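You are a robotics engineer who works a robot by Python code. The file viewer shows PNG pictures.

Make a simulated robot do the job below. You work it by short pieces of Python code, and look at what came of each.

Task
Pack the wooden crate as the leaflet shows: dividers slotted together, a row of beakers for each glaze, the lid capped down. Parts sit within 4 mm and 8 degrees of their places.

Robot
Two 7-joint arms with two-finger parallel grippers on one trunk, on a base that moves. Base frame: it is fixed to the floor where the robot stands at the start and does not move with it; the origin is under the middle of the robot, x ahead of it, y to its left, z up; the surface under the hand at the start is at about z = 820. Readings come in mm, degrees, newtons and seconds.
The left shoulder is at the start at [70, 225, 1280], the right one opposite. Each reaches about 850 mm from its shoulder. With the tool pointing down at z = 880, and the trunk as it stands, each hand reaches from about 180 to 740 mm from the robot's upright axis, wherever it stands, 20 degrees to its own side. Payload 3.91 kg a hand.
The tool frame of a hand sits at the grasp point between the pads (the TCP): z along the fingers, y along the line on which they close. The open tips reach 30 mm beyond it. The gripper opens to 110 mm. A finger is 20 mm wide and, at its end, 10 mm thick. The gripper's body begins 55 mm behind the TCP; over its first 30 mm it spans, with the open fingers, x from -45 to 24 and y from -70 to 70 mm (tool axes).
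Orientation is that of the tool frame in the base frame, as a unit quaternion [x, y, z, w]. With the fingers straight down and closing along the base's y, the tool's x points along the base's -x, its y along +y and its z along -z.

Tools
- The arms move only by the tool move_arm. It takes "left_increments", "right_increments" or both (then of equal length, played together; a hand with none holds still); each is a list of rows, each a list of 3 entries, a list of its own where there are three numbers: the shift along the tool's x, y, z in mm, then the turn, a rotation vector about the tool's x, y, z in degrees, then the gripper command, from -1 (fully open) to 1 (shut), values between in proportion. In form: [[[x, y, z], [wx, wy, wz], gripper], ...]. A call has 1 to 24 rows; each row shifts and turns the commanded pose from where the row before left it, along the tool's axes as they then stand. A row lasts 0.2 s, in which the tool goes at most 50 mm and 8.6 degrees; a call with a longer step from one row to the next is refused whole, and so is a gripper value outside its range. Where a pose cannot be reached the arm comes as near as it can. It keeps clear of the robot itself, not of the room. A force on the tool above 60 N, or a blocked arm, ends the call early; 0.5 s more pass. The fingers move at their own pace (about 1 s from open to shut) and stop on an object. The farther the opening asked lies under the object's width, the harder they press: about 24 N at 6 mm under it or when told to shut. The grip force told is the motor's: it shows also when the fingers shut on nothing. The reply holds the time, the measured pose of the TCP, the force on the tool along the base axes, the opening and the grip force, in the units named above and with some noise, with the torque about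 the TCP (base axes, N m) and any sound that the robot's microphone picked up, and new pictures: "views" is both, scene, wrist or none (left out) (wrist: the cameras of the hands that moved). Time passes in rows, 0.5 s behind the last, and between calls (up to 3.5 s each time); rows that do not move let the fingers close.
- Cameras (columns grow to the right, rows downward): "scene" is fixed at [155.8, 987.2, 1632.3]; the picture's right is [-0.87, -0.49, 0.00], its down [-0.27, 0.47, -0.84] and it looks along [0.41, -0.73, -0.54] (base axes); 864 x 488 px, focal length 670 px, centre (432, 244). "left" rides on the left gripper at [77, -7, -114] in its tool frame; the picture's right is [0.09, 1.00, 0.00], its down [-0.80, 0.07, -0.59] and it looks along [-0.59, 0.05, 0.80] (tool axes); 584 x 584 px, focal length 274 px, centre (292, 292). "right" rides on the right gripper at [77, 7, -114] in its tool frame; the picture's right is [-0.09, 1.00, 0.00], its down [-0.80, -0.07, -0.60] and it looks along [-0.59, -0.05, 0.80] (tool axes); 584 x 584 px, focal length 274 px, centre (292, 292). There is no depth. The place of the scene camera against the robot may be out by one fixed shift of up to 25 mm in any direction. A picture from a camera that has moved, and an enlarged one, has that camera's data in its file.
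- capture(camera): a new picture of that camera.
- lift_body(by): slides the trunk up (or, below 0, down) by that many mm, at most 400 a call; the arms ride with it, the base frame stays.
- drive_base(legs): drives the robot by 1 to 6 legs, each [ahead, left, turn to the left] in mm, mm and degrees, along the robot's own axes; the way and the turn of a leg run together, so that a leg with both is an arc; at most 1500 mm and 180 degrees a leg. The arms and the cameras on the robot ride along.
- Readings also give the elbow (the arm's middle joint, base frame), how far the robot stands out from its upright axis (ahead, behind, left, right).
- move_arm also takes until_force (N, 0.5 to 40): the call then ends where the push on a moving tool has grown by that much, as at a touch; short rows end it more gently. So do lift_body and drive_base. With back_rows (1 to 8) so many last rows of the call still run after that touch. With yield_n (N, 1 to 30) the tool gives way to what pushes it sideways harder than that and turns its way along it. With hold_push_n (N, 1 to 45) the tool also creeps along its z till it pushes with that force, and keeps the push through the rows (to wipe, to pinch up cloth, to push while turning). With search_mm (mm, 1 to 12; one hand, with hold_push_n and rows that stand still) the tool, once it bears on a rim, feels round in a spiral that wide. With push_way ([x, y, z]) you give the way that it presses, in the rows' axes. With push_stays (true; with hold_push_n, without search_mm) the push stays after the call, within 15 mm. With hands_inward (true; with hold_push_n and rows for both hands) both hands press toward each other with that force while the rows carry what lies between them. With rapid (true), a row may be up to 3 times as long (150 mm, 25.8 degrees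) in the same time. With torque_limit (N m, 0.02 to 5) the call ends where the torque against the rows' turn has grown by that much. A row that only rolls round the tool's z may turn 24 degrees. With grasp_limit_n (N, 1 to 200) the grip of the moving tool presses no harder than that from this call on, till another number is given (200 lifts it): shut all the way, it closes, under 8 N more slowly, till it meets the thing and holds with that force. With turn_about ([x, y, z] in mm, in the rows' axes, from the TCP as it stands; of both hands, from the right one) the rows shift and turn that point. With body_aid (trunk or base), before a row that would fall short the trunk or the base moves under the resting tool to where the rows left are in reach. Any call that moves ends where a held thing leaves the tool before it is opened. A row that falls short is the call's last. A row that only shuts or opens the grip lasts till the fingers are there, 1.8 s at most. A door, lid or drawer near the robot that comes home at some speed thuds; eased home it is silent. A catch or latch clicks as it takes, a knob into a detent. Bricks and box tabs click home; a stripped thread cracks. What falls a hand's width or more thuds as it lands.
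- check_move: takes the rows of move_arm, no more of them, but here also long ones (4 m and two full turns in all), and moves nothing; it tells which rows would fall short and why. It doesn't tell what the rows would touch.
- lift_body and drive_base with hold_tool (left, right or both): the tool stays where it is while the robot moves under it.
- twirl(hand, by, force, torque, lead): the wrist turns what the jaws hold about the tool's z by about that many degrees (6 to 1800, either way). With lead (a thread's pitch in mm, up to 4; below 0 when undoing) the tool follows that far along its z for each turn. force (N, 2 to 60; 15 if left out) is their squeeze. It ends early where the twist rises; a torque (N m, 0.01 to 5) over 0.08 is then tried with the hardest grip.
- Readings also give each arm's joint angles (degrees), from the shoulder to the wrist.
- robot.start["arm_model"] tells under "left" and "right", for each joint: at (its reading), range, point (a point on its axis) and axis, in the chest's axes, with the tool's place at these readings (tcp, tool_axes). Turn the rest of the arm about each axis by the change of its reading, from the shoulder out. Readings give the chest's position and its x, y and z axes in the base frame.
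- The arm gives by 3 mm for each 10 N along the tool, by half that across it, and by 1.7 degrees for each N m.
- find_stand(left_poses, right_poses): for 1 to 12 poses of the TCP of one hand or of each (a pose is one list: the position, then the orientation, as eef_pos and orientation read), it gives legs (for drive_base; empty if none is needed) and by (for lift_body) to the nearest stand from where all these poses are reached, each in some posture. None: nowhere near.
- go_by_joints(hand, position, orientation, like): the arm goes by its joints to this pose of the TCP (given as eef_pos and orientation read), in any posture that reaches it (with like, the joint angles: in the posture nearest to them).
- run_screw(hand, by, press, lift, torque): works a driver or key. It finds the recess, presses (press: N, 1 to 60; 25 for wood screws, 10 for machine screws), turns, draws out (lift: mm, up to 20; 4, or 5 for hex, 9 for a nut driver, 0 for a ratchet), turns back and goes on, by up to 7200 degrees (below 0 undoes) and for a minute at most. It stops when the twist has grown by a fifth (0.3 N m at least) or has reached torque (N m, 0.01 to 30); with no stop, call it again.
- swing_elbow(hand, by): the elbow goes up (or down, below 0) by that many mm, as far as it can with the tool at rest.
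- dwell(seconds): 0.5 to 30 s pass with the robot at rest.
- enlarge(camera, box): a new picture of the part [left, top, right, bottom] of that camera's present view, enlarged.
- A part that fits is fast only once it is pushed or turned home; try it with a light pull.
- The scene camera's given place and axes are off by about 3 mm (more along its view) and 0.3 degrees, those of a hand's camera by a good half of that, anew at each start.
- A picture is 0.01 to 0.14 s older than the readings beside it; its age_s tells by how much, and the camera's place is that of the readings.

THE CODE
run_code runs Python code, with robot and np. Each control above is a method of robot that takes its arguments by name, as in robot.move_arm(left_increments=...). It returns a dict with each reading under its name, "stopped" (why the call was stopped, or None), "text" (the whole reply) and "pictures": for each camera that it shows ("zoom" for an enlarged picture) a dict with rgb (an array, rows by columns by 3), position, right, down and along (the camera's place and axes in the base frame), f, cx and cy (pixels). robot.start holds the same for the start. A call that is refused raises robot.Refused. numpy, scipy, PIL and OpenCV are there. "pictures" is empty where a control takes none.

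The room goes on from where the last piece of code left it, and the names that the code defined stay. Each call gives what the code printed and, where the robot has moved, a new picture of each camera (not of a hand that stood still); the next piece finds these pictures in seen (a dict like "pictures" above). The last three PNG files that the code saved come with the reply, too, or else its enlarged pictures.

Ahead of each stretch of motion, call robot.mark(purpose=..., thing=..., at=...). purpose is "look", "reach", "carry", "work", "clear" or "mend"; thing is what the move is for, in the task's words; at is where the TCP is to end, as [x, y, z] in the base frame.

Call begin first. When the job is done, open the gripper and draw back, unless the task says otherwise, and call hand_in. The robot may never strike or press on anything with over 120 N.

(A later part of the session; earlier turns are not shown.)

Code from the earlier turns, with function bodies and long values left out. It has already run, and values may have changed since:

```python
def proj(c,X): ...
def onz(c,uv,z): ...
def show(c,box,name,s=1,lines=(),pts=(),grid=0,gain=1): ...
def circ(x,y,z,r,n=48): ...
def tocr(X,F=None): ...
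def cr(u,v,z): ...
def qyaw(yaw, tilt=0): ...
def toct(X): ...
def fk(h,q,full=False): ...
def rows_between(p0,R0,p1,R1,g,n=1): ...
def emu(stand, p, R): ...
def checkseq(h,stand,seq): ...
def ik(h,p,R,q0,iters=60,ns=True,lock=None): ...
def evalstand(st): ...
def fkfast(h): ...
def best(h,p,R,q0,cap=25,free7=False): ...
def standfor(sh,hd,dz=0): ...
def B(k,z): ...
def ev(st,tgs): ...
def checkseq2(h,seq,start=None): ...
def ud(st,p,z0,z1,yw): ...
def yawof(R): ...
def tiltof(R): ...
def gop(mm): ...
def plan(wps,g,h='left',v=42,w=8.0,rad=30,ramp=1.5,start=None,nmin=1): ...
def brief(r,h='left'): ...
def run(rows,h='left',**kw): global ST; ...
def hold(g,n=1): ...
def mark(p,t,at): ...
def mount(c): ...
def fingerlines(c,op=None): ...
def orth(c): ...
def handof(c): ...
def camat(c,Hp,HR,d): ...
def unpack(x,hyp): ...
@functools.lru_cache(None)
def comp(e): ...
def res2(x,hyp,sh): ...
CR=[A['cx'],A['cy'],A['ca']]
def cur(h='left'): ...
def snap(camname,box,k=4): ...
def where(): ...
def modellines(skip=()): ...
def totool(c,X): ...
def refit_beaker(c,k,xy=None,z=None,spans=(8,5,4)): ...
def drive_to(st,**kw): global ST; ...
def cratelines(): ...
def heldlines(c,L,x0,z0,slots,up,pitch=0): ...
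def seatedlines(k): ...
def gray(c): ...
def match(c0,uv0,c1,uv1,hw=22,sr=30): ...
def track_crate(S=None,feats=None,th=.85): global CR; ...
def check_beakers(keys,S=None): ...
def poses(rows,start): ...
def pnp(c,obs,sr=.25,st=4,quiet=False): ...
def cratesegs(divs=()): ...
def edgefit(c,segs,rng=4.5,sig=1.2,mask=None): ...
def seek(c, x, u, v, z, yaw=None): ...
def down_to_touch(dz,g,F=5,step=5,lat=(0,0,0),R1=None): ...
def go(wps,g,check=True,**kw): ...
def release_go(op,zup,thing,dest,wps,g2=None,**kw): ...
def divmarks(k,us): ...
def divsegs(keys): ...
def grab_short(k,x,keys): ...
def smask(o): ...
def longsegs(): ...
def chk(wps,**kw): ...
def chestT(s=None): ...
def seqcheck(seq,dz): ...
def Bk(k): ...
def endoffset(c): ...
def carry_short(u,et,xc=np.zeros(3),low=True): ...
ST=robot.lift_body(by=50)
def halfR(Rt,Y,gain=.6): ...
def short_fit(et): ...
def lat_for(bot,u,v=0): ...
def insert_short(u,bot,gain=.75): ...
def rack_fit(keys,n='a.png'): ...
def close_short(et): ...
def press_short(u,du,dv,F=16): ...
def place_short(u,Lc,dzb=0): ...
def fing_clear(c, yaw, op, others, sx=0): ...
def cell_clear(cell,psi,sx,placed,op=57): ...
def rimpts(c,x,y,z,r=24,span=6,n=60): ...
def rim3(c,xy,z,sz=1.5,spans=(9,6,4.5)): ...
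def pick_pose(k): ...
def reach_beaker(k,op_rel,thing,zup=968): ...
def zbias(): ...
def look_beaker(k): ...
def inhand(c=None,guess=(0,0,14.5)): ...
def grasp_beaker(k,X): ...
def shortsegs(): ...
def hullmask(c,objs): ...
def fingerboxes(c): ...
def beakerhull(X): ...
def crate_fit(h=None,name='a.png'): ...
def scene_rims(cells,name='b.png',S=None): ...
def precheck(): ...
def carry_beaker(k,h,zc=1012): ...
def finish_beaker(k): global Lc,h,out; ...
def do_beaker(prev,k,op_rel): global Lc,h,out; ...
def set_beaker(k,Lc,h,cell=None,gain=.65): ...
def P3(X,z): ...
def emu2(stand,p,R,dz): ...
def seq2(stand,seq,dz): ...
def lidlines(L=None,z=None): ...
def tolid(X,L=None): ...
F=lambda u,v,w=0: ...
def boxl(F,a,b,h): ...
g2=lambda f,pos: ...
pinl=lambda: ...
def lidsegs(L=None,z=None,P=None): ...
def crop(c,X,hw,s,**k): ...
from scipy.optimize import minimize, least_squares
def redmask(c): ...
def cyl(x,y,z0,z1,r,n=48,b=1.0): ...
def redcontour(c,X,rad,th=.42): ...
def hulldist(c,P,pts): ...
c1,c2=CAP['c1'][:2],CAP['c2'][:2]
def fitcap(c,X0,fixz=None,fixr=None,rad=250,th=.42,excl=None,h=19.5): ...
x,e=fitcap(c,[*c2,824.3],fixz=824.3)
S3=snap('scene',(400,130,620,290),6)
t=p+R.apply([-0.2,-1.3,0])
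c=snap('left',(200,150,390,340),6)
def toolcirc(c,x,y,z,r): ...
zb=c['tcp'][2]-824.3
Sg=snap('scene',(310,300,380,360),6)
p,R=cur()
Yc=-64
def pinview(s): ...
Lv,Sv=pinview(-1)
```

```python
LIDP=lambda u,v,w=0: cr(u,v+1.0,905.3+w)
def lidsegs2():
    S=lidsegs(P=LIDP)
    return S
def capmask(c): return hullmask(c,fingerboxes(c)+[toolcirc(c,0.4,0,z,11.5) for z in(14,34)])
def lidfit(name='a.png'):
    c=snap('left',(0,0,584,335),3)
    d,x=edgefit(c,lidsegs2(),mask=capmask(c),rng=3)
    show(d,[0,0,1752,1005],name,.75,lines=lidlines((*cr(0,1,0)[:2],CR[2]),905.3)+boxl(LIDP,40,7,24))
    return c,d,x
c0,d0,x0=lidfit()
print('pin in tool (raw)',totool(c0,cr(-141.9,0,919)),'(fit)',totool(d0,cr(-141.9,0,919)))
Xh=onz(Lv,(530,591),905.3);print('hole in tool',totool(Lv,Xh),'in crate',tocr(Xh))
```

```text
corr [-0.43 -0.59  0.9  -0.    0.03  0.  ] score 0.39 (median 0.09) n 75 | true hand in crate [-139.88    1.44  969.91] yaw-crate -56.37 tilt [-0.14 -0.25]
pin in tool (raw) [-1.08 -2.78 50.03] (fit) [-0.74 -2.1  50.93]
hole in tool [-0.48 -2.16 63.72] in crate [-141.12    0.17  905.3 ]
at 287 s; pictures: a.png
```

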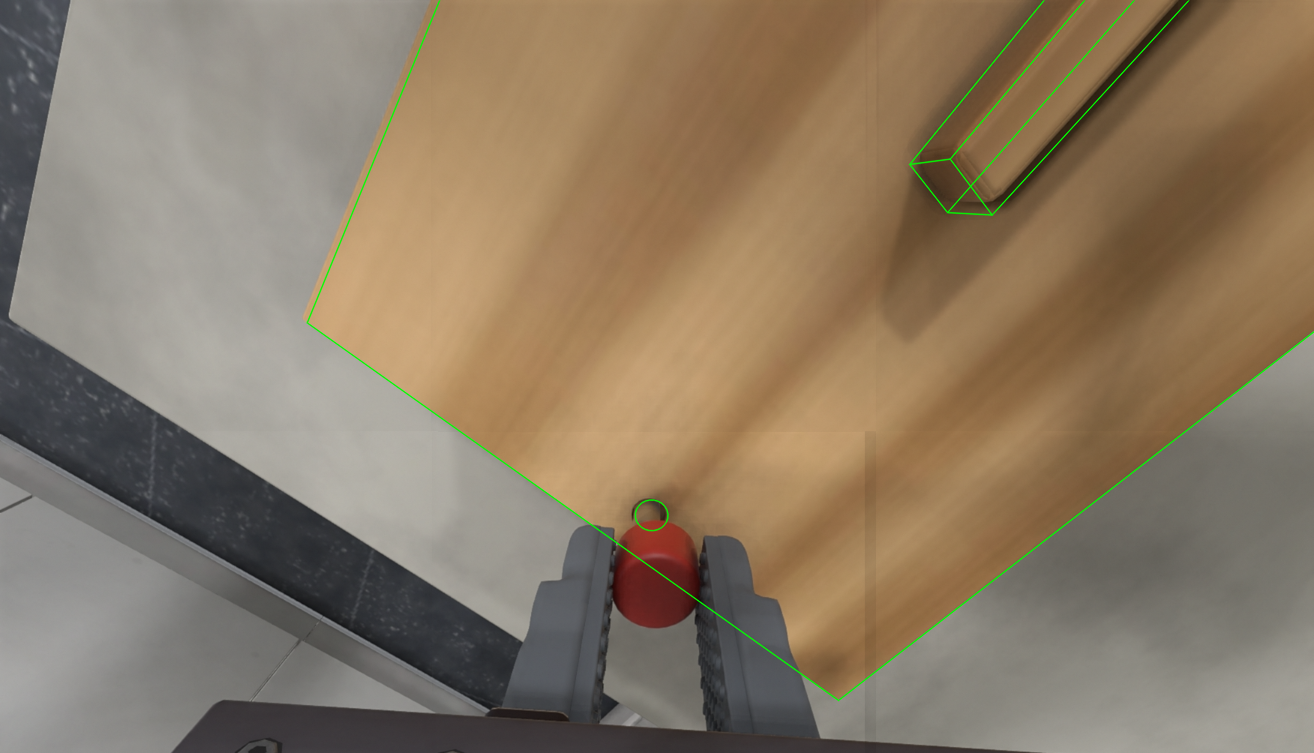

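```python
p,R=cur();lat=R.apply([-0.6,-2.2,0]);lat[2]=0
Rh=halfR(Lv['Rt'],Yc,.6)
go([(p+lat+[0,0,-8],Rh),(p+lat+[0,0,-14],Rh)],1,rad=[3],v=6,until_force=4)
Lv,Sv=pinview(-1)
print('pin in tool',totool(Lv,cr(-141.9,0,919)))
c0,d0,x0=lidfit('c.png');print(totool(d0,cr(-141.9,0,919)))
```

```text
t 288.2 pos [596.2, -369.4, 955.0] yaw -64.01 tilt [0.16 0.04] F [0.1, -1.0, 0.0] T [0.01, 0.0, -0.02] open 20.9 grip 24.0 q [85.8, 45.1, -106.0, 98.4, -71.5, -5.9, 123.0]  
{"left joints allow a turn about the tool's z of": [310.0, -50.0]}
hand [-141.99   -1.1   953.68] -63.96758256899077 [ 0.1  -0.01]
pin in tool [-0.5   0.91 34.68]
corr [ 1.35 -0.99  0.06  0.02  0.07 -0.03] score 0.40 (median 0.07) n 69 | true hand in crate [-142.8     0.37  953.74] yaw-crate -56.44 tilt [0.03 0.01]
[ 0.95  0.17 34.74]
at 288 s; pictures: scene, left, a.png, b.png, c.png
```

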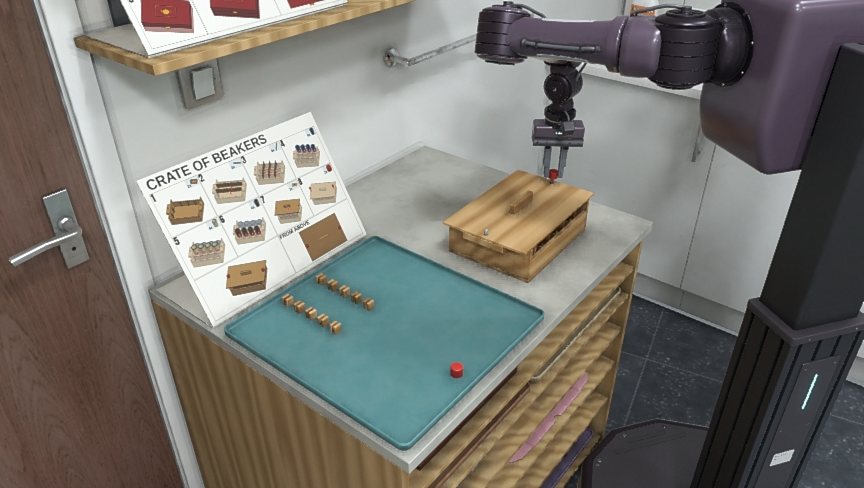

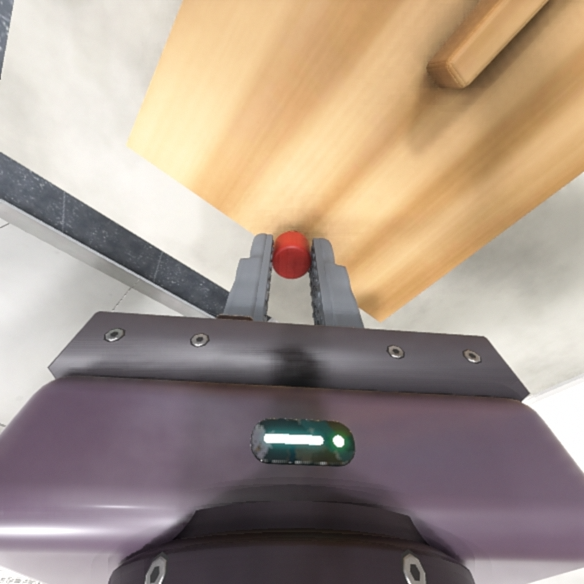

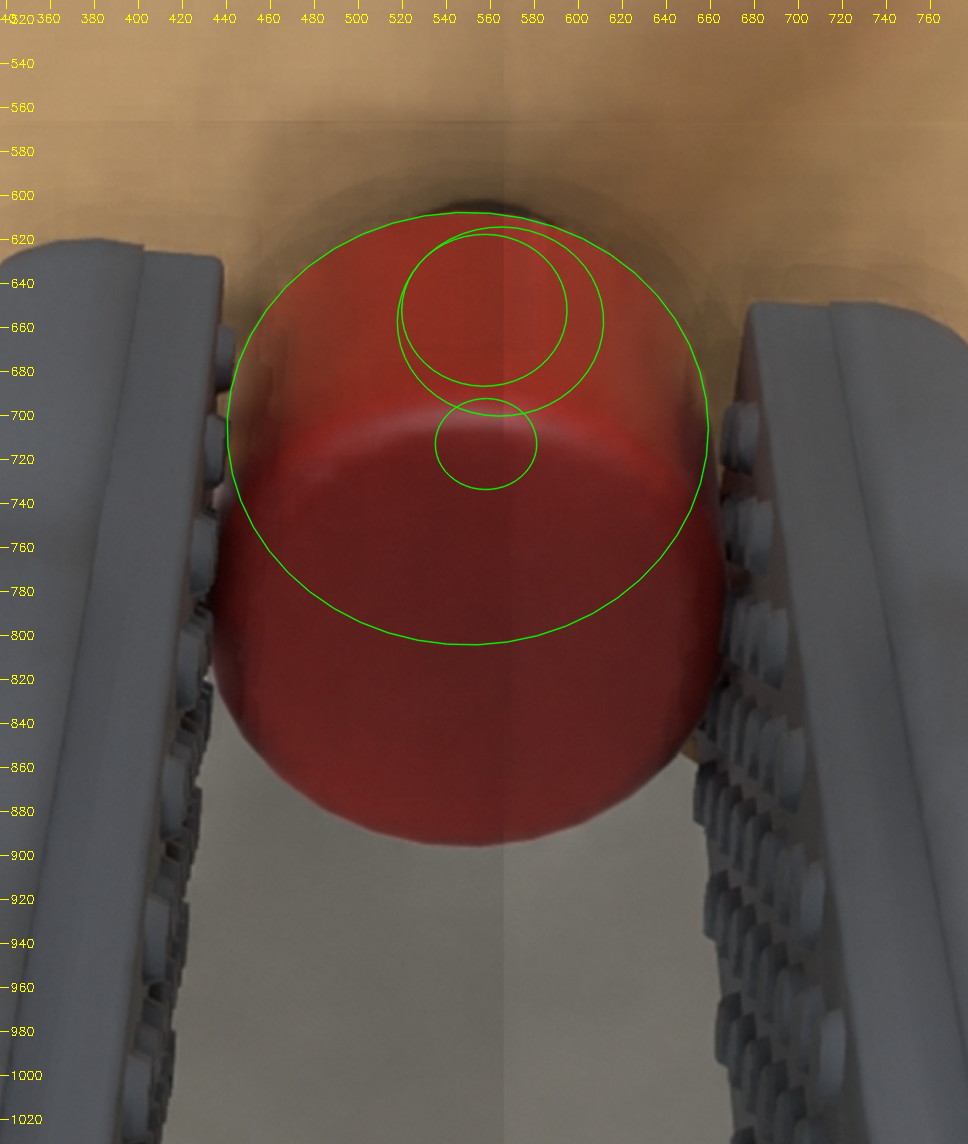

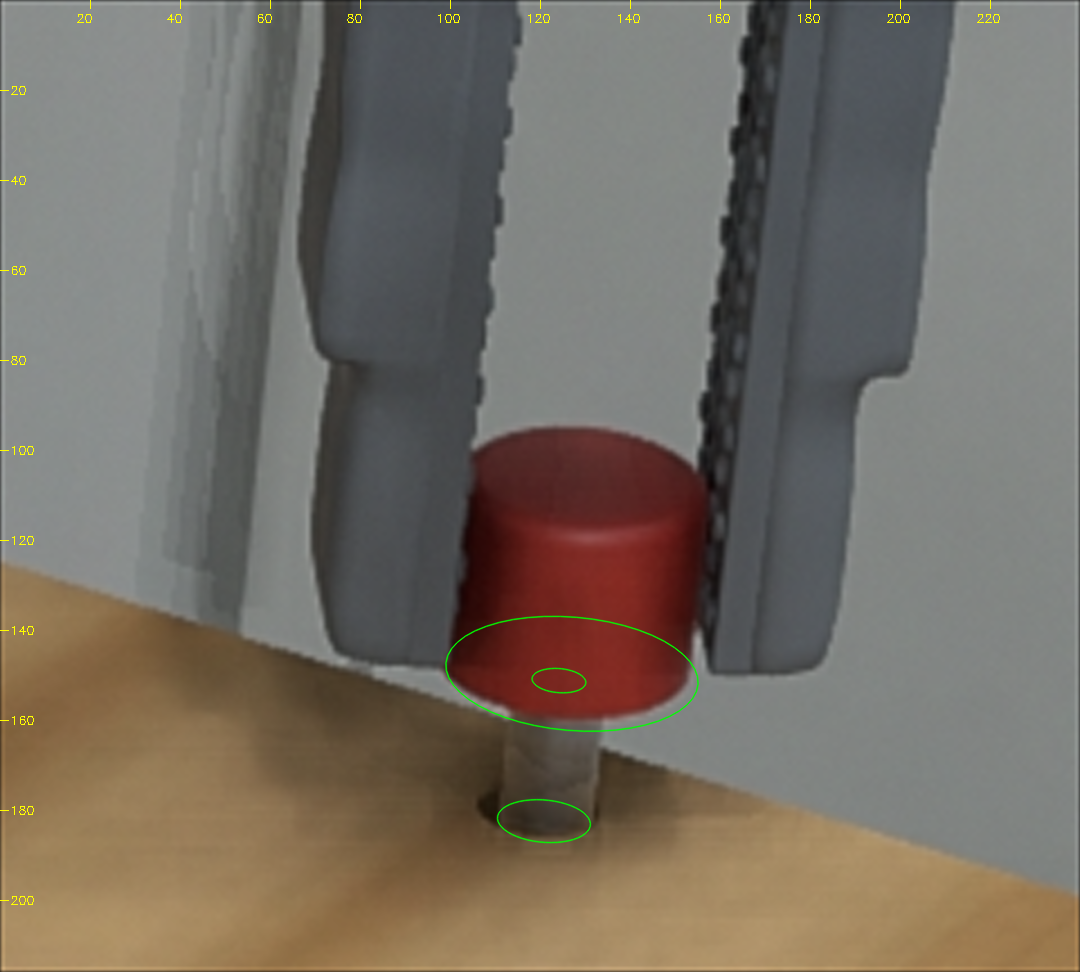

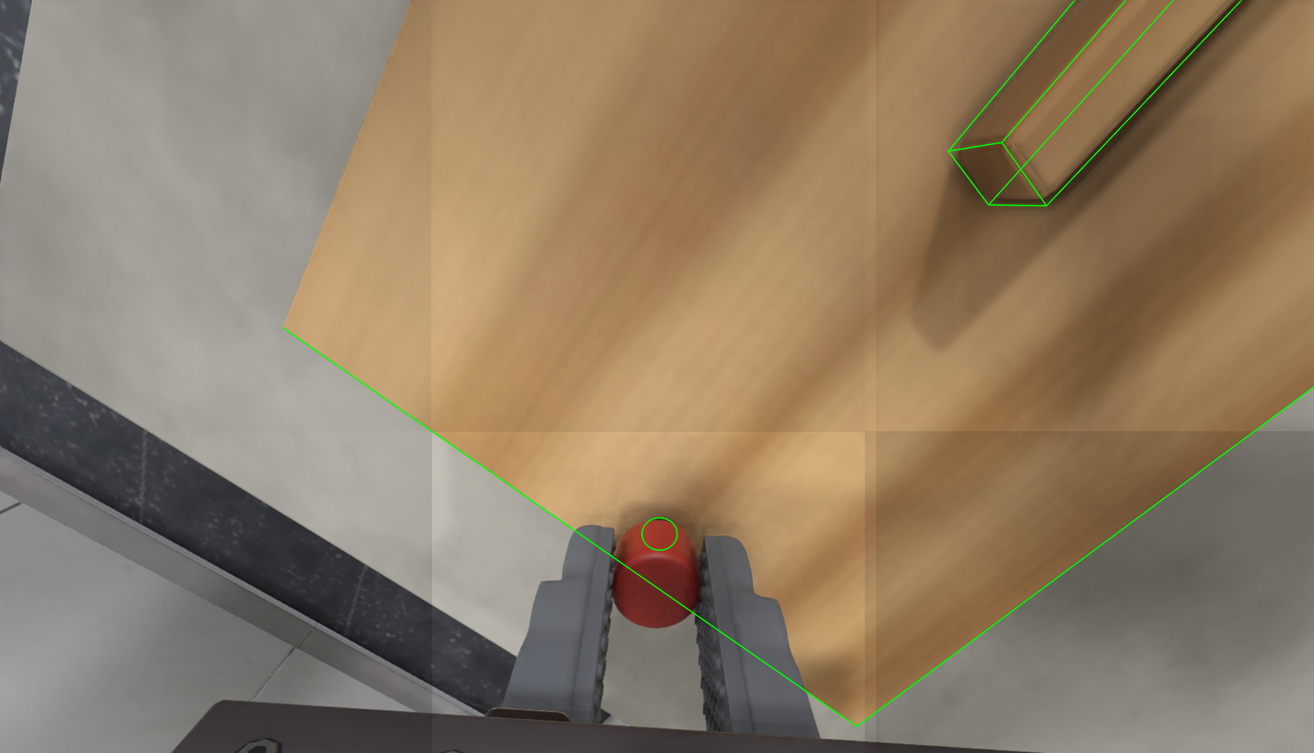

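```python
mark('work','cap',cr(-141.9,0,938.8))
p,R=cur();lat=R.apply([0.3,0.3,0]);lat[2]=0
down_to_touch(24,1,F=22,step=3,lat=lat)
print(ST['text'])
Lv,Sv=pinview(-1)
```

```text
t 290.3 pos [596.8, -367.9, 938.6] yaw -64.01 tilt [0.16 0.04] F [-2.6, 4.3, 20.3] T [0.11, 0.09, 0.04] open 20.9 grip 24.0 q [83.7, 44.1, -106.4, 96.0, -69.7, -6.9, 121.7]  
{"left joints allow a turn about the tool's z of": [310.0, -50.0], 'heard': 'snap'}
time_s: 290.3
left_eef_pos: [596.8, -367.9, 938.6]
left_orientation: [0.53, 0.848, 0.001, 0.001]
left_force: [-2.6, 4.3, 20.3]
left_ft_torque: [0.11, 0.09, 0.04]
left_opening: 20.9
left_grip_force: 24.0
left_joint angles: [83.7, 44.1, -106.4, 96.0, -69.7, -6.9, 121.7]
left_elbow: [620.7, -98.1, 1302.7]
right_eef_pos: [291.5, -649.6, 1199.9]
right_orientation: [0.377, 0.926, 0.0, -0.001]
right_force: [-1.1, 0.9, -0.2]
right_ft_torque: [0.0, -0.02, -0.01]
right_opening: 110.2
right_grip_force: 0.0
right_joint angles: [-33.0, 144.4, 42.0, 113.6, -64.6, 36.4, 157.0]
right_elbow: [3.5, -625.4, 1538.7]
left joints allow a turn about the tool's z of: [310.0, -50.0]
trunk travel left (down, up): [-827.0, 113.0]
robot x, y, heading: [114.7, -193.2, -43.9]
stands out: [529.0, 265.0, 495.0, 467.0]
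chest position: [117.9, -195.8, 1334.9]
chest axes: [[0.7164, -0.6977, -0.0015], [0.6977, 0.7164, 0.0004], [0.0008, -0.0013, 1.0]]
heard: snap
hand [-141.72   -0.53  938.52] -63.886180692155726 [0.21 0.11]
at 290 s; pictures: scene, left, a.png, b.png
```

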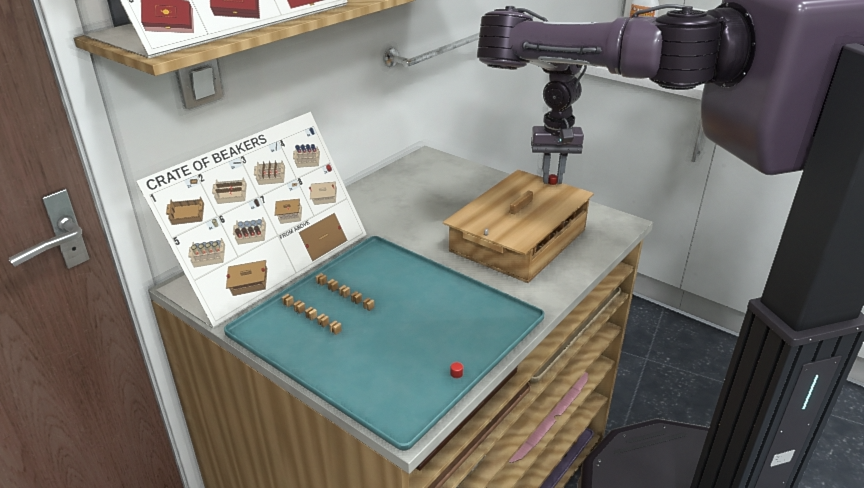

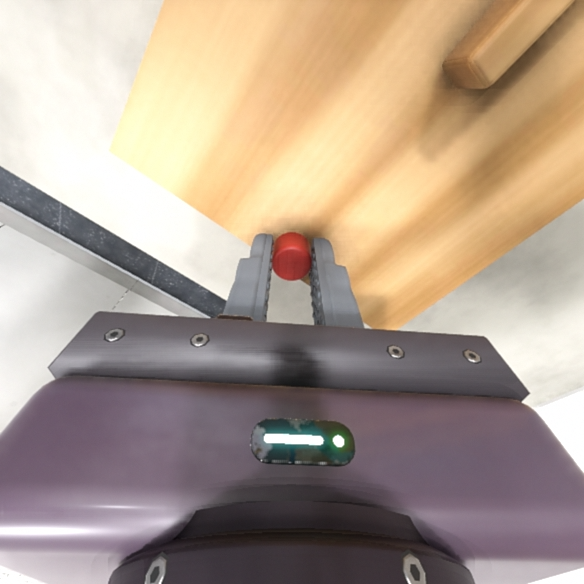

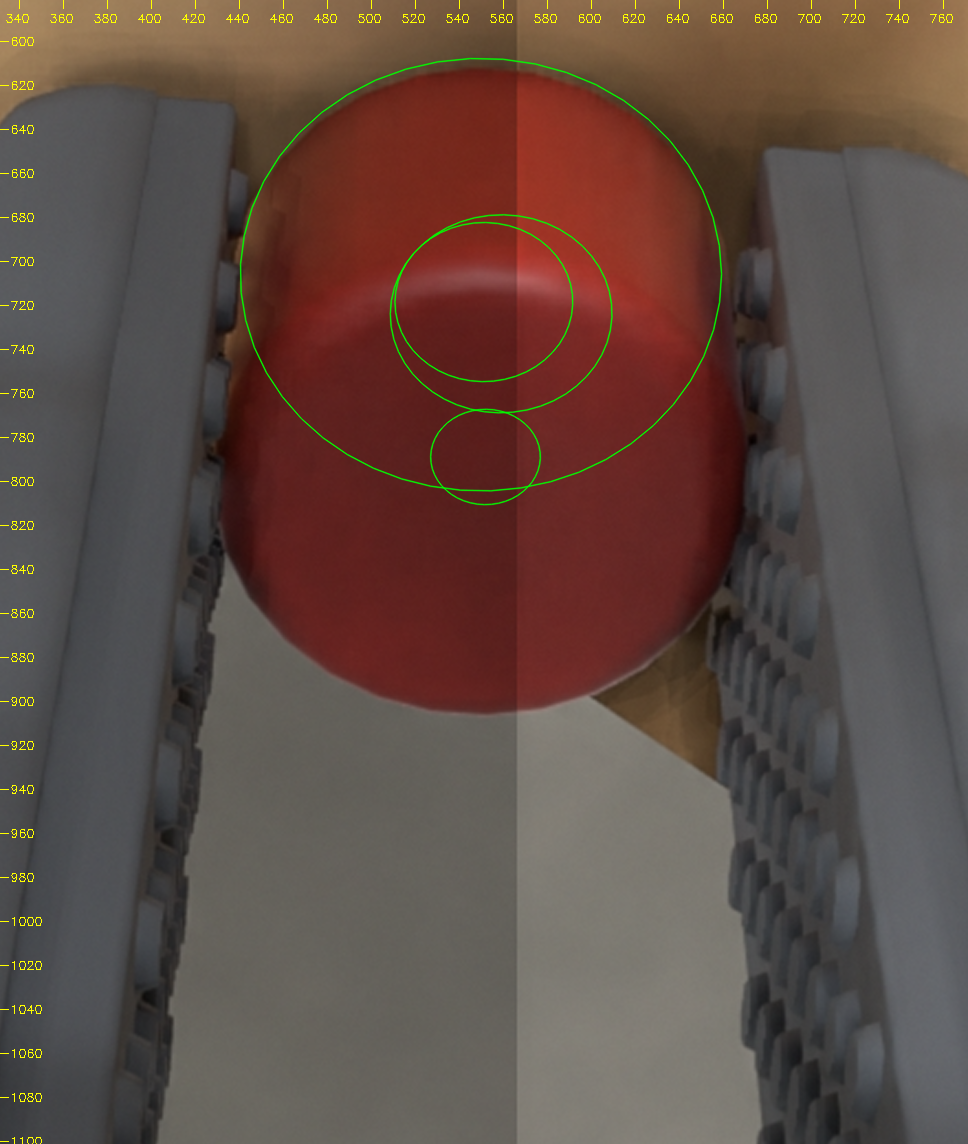

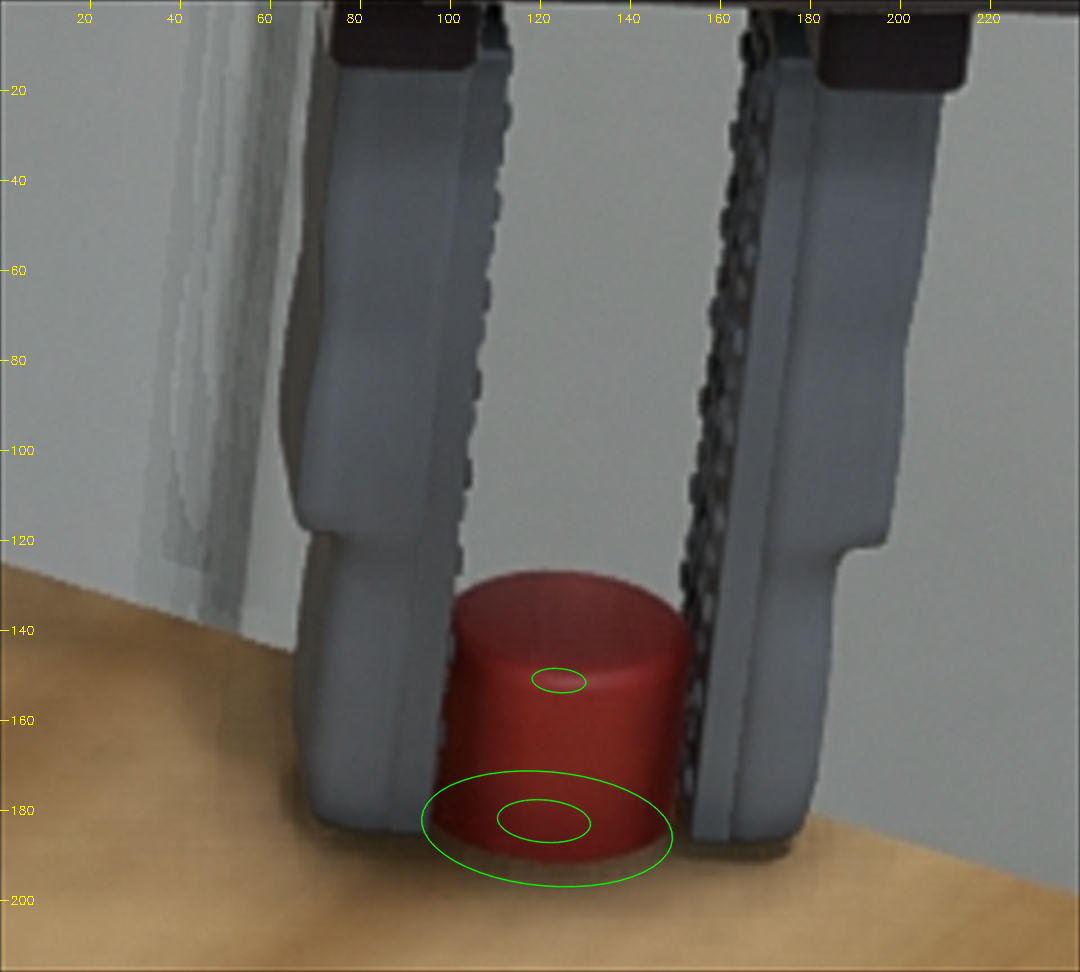

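```python
run([[[0,0,-d],[0,0,0],1.0] for d in(3,3,2,1.2,.8)]+hold(1,3))
print(ST['text'][:200]);print(cur()[0])
```

```text
t 292.0 pos [596.8, -367.9, 938.7] yaw -64.01 tilt [0.16 0.04] F [-0.3, 1.1, -8.3] T [-0.01, -0.01, 0.03] open 20.8 grip 24.1 q [83.8, 44.5, -106.2, 97.0, -69.9, -7.2, 122.1]  
{"left joints allow a turn about the tool's z of": [310.0, -50.0]}
time_s: 292.0
left_eef_pos: [596.8, -367.9, 938.7]
left_orientation: [0.53, 0.848, 0.001, 0.001]
left_force: [-0.3, 1.1, -8.3]
left_mean force: [0.77, -0.02, -6.75]
left_ft_torque: [-0.01, -0.01, 0.03
[ 596.9  -367.28  938.28]
at 292 s; pictures: scene
```

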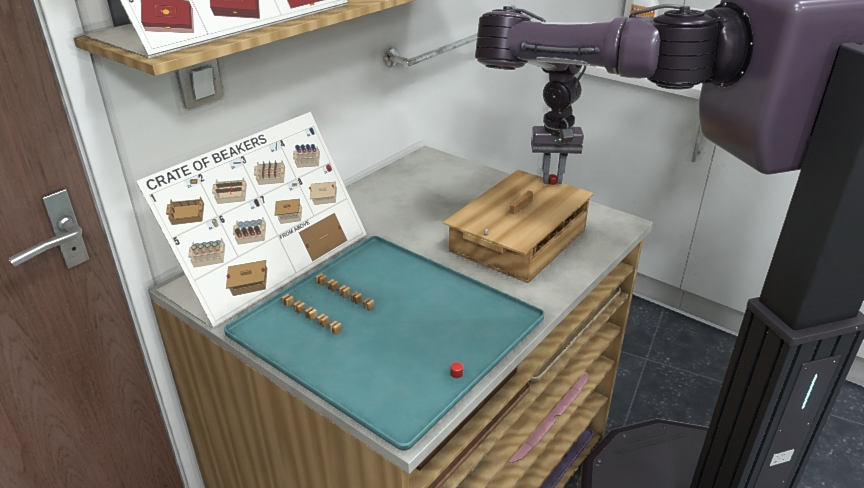

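```python
p,R=cur()
mark('clear','cap',[p[0],p[1],982])
run([[[0,0,2.3],[0,0,0],1.0]]+hold(gop(38)))
p,R=cur()
mark('reach','cap',[c1[0],c1[1],858])
Yc=-64
go([([p[0],p[1],984],R),(cr(170,-25,982),Yc),([c1[0],c1[1],935],Yc),([c1[0],c1[1],893],Yc)],gop(38),rad=[22,80,30],v=44)
c=snap('left',(150,60,440,330),4);print(c['tcp'],yawof(c['Rt']),tiltof(c['Rt']))
x,e=fitcap(c,[*c1,824.3],fixz=824.3);print(x,e,totool(c,np.r_[x[:2],824.3]));xc1=x
show(c,(300,450,900,950),'a.png',1.8,lines=[circ(x[0],x[1],z,x[3]) for z in(824.3,824.3+x[2])]+[{'c':(0,0,255),'p':circ(*c1,824.3+19,11)}]);Lc1=c
S4=snap('scene',(400,130,620,290),6);show(S4,(200,100,1200,960),'b.png',1.2,lines=lidlines((*cr(0,1,0)[:2],CR[2]),905.3)+pinl()[1::2],grid=100)
```

```text
t 293.3 pos [596.1, -368.3, 937.6] yaw -64.01 tilt [0. 0.] F [-0.7, 0.1, 0.3] T [-0.02, 0.0, 0.0] open 37.5 grip 0.0 q [83.6, 44.3, -106.2, 96.6, -69.8, -7.1, 122.0]  
{"left joints allow a turn about the tool's z of": [310.0, -50.0]}
t 297.3 pos [538.8, 229.1, 895.4] yaw -64.01 tilt [0. 0.] F [-1.3, 0.0, 0.6] T [0.0, -0.04, -0.01] open 37.5 grip 0.0 q [73.0, 133.1, -126.4, 99.3, -40.0, 4.5, 34.5]  
{"left joints allow a turn about the tool's z of": [240.0, -150.0]}
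[538.97 229.37 895.05] -63.97663792572282 [-0.    0.04]
[537.03 229.99  19.73  10.44] 2.2118716504591656 [ 1.37 -1.49 70.75]
at 297 s; pictures: scene, left, a.png, b.png
```

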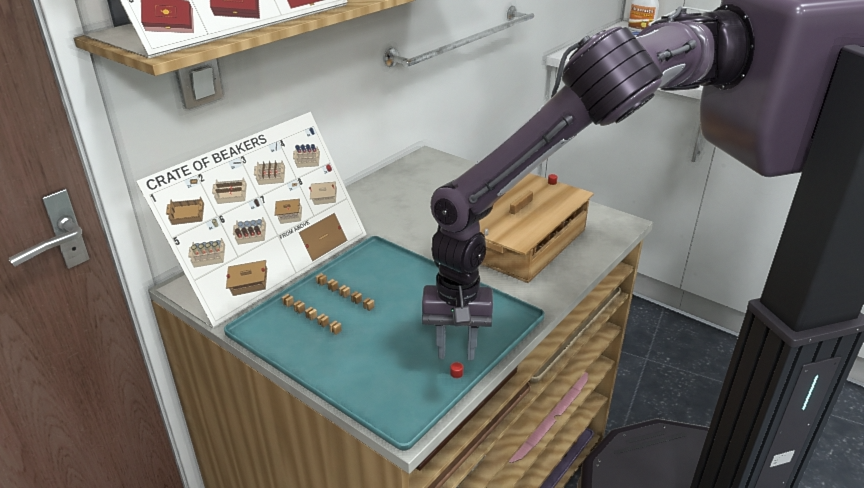

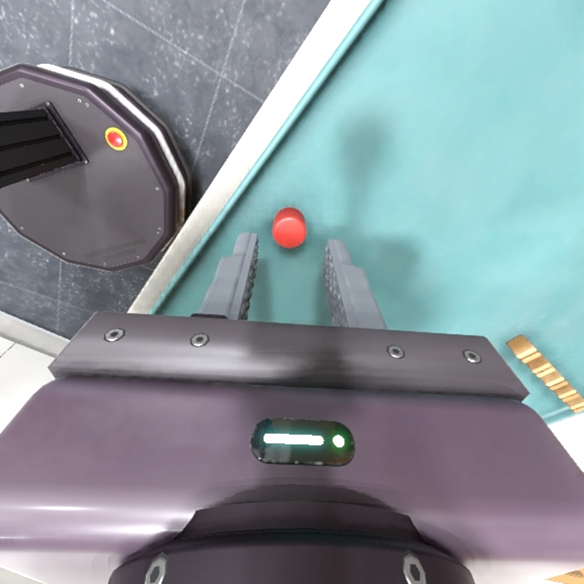

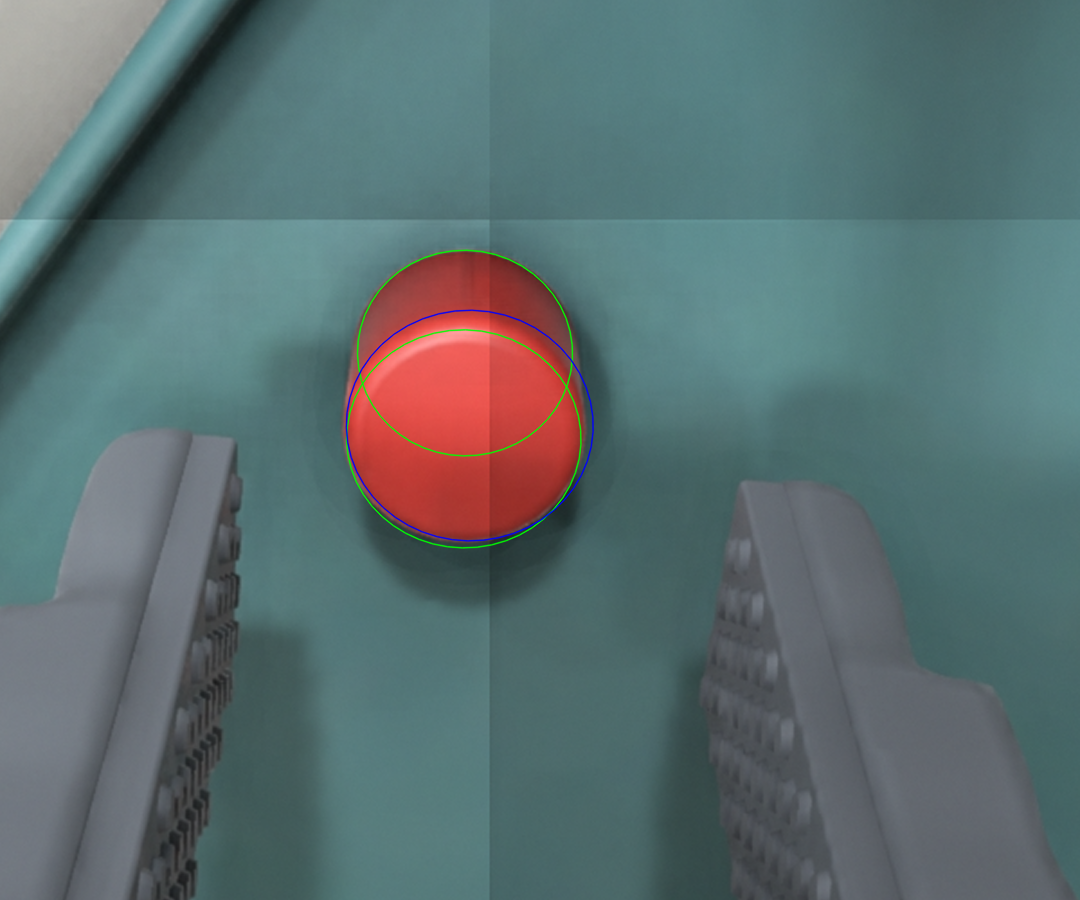

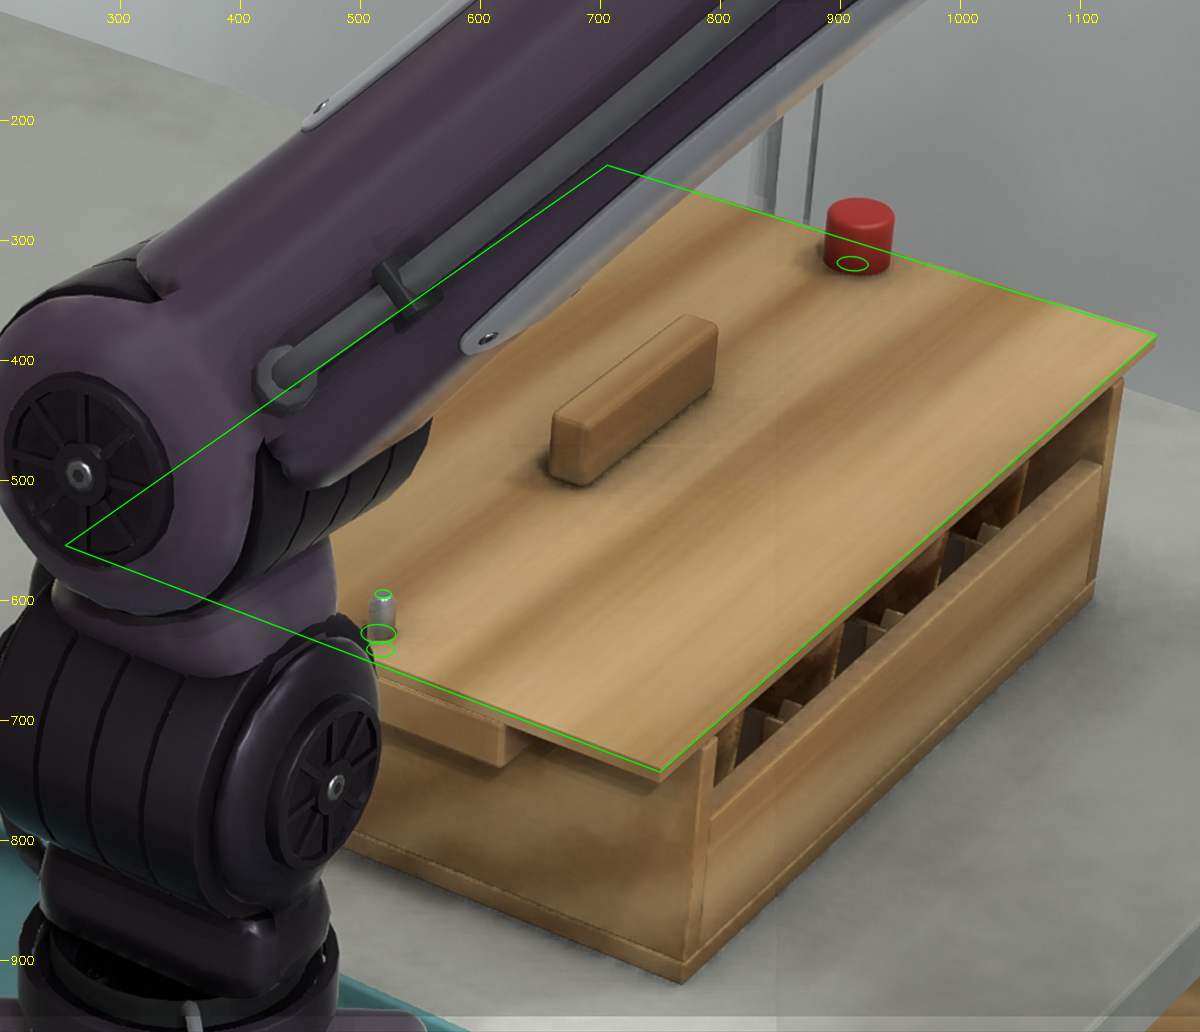

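```python
p,R=cur();t=p+R.apply([1.1,-1.2,0]);t[2]=p[2]-36.0
go([([t[0],t[1],876],Yc),(t,Yc)],gop(34),rad=[6],v=12,until_force=8)
if not ST['stopped']: run(hold(1))
c=snap('left',(200,150,390,340),6);print(c['tcp'],yawof(c['Rt']),tiltof(c['Rt']));Lg1=c
zb=c['tcp'][2]-824.3;print(zb)
show(c,(250,250,900,900),'a.png',1.6,lines=[toolcirc(c,0,0,zb,11),toolcirc(c,0,0,zb-19.5,11)],grid=50)
Sg=snap('scene',(425,335,495,395),6);show(Sg,(0,0,420,360),'b.png',2.5,grid=50)
```

```text
t 299.8 pos [535.4, 229.8, 859.4] yaw -64.01 tilt [-0.16 -0.04] F [0.1, 0.7, -0.1] T [0.03, 0.01, 0.01] open 33.6 grip 0.0 q [78.0, 129.0, -135.0, 94.6, -35.4, 3.9, 34.5]  
{"left joints allow a turn about the tool's z of": [240.0, -150.0]}
t 300.5 pos [535.0, 230.1, 859.6] yaw -64.01 tilt [0.18 0.29] F [-0.3, 1.1, -0.3] T [0.01, 0.0, 0.02] open 20.7 grip 24.3 q [78.0, 129.3, -135.1, 95.0, -35.0, 3.4, 34.5]  
{"left joints allow a turn about the tool's z of": [240.0, -150.0]}
[535.91 230.97 857.27] -63.91748449247489 [0.19 0.23]
32.96894804529711
at 301 s; pictures: scene, left, a.png, b.png
```

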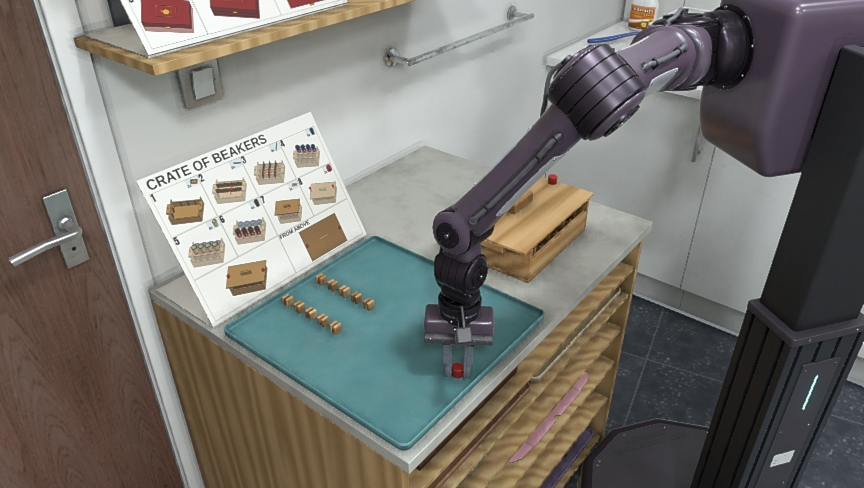

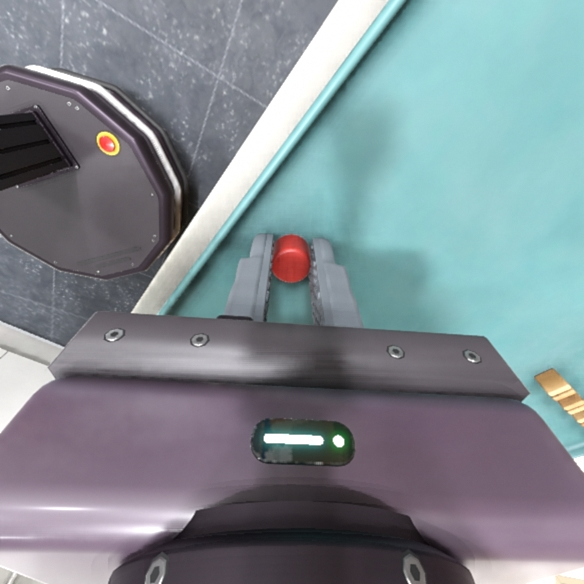

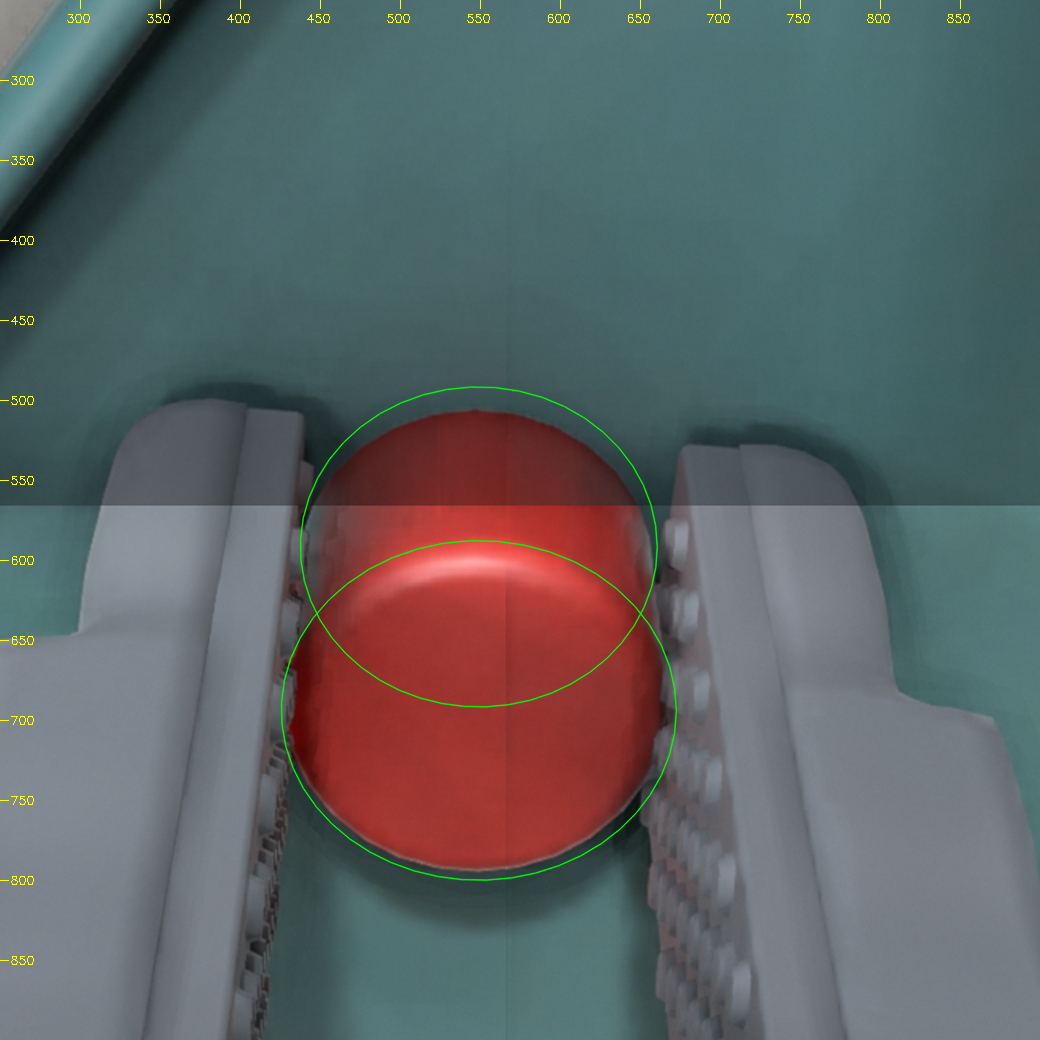

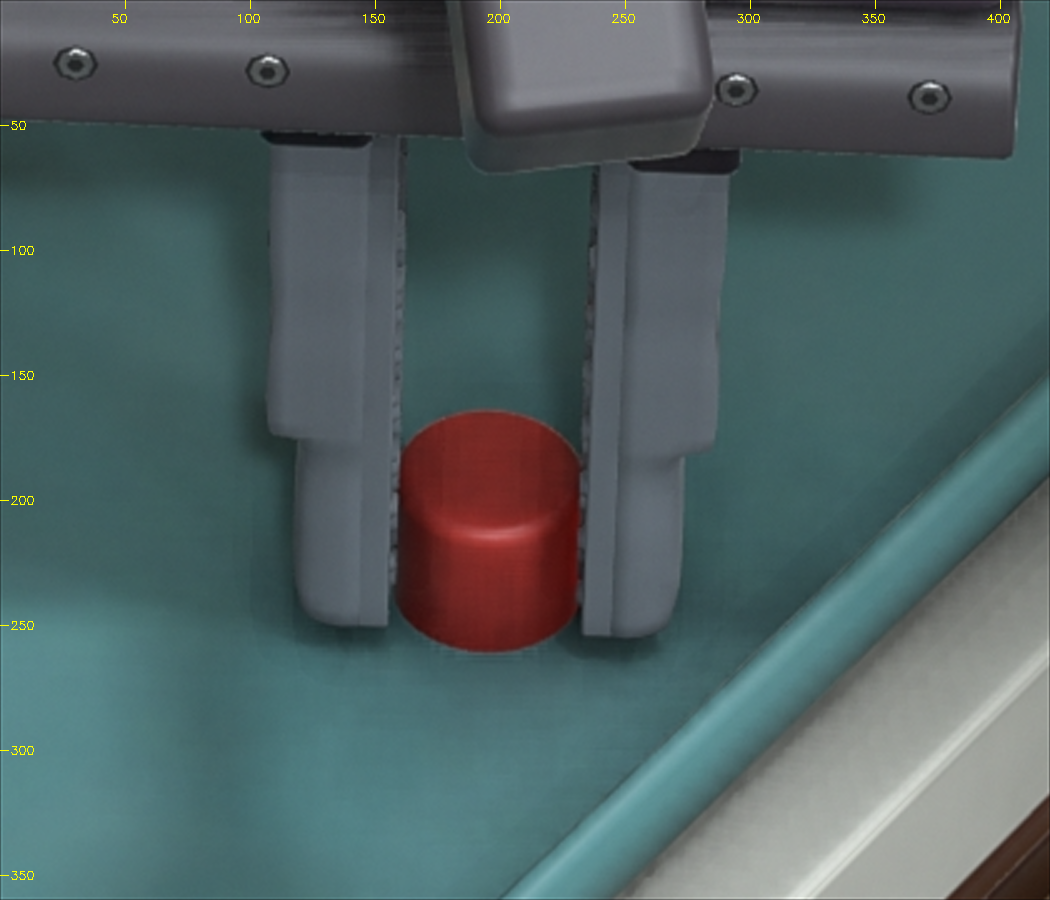

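```python
hc=np.array([-1.45,-0.25,33.0])
p,R=cur();T=cr(141.9,0,0)-qyaw(Yc).apply([hc[0],hc[1],0])
mark('carry','cap',[T[0],T[1],938.5])
go([([p[0],p[1],935],Yc),([T[0]-18,T[1]+60,980],Yc),([T[0],T[1],980],Yc),([T[0],T[1],967],Yc)],1,rad=[45,30,11],v=42,ramp=2)
def pinview(s):
    c=snap('left',(200,130,390,320),6);print('hand',tocr(c['tcp']),yawof(c['Rt']),tiltof(c['Rt']),'pin in tool',totool(c,cr(s*141.9,0,919)),'cap',hc)
    uv=proj(c,cr(s*141.9,0,912));x0,y0=int(uv[0]-220),int(uv[1]-170)
    show(c,(x0,y0,x0+440,y0+520),'a.png',2.2,lines=[circ(*cr(s*141.9,1,905.3),5),circ(*cr(s*141.9,0,905.3),4),circ(*cr(s*141.9,0,919),2.3),toolcirc(c,*hc,10.8)],grid=20)
    uv=proj(S3,cr(s*141.9,0,925));u0,v0=400+uv[0]/6,130+uv[1]/6
    S=snap('scene',(int(u0-20),int(v0-22),int(u0+20),int(v0+14)),6)
    show(S,(0,0,240,216),'b.png',4.5,lines=[circ(*cr(s*141.9,0,905.3),4),circ(*cr(s*141.9,0,919),2.3),toolcirc(c,*hc,10.8)],grid=20)
    return c,S
Lv,Sv=pinview(1)
c0,d0,x0=lidfit('c.png');print(totool(d0,cr(141.9,0,919)))
```

```text
t 304.1 pos [634.7, -82.2, 969.5] yaw -64.01 tilt [-0.05 -0.51] F [0.7, -0.9, -0.9] T [0.0, 0.0, -0.01] open 20.7 grip 24.1 q [67.9, 100.4, -91.0, 119.1, -67.6, -7.1, 87.3]  
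{"left joints allow a turn about the tool's z of": [260.0, -80.0]}
hand [144.88  -0.18 969.19] -63.9431923445532 [-0.04 -0.44] pin in tool [-2.25 -1.29 50.21] cap [-1.45 -0.25 33.  ]
corr [ 0.64  1.36 -0.34  0.02  0.04 -0.03] score 0.59 (median 0.17) n 93 | true hand in crate [146.31   0.27 968.84] yaw-crate -56.41 tilt [-0.08 -0.42]
[-3.23 -2.44 49.88]
at 304 s; pictures: scene, left, a.png, b.png, c.png
```

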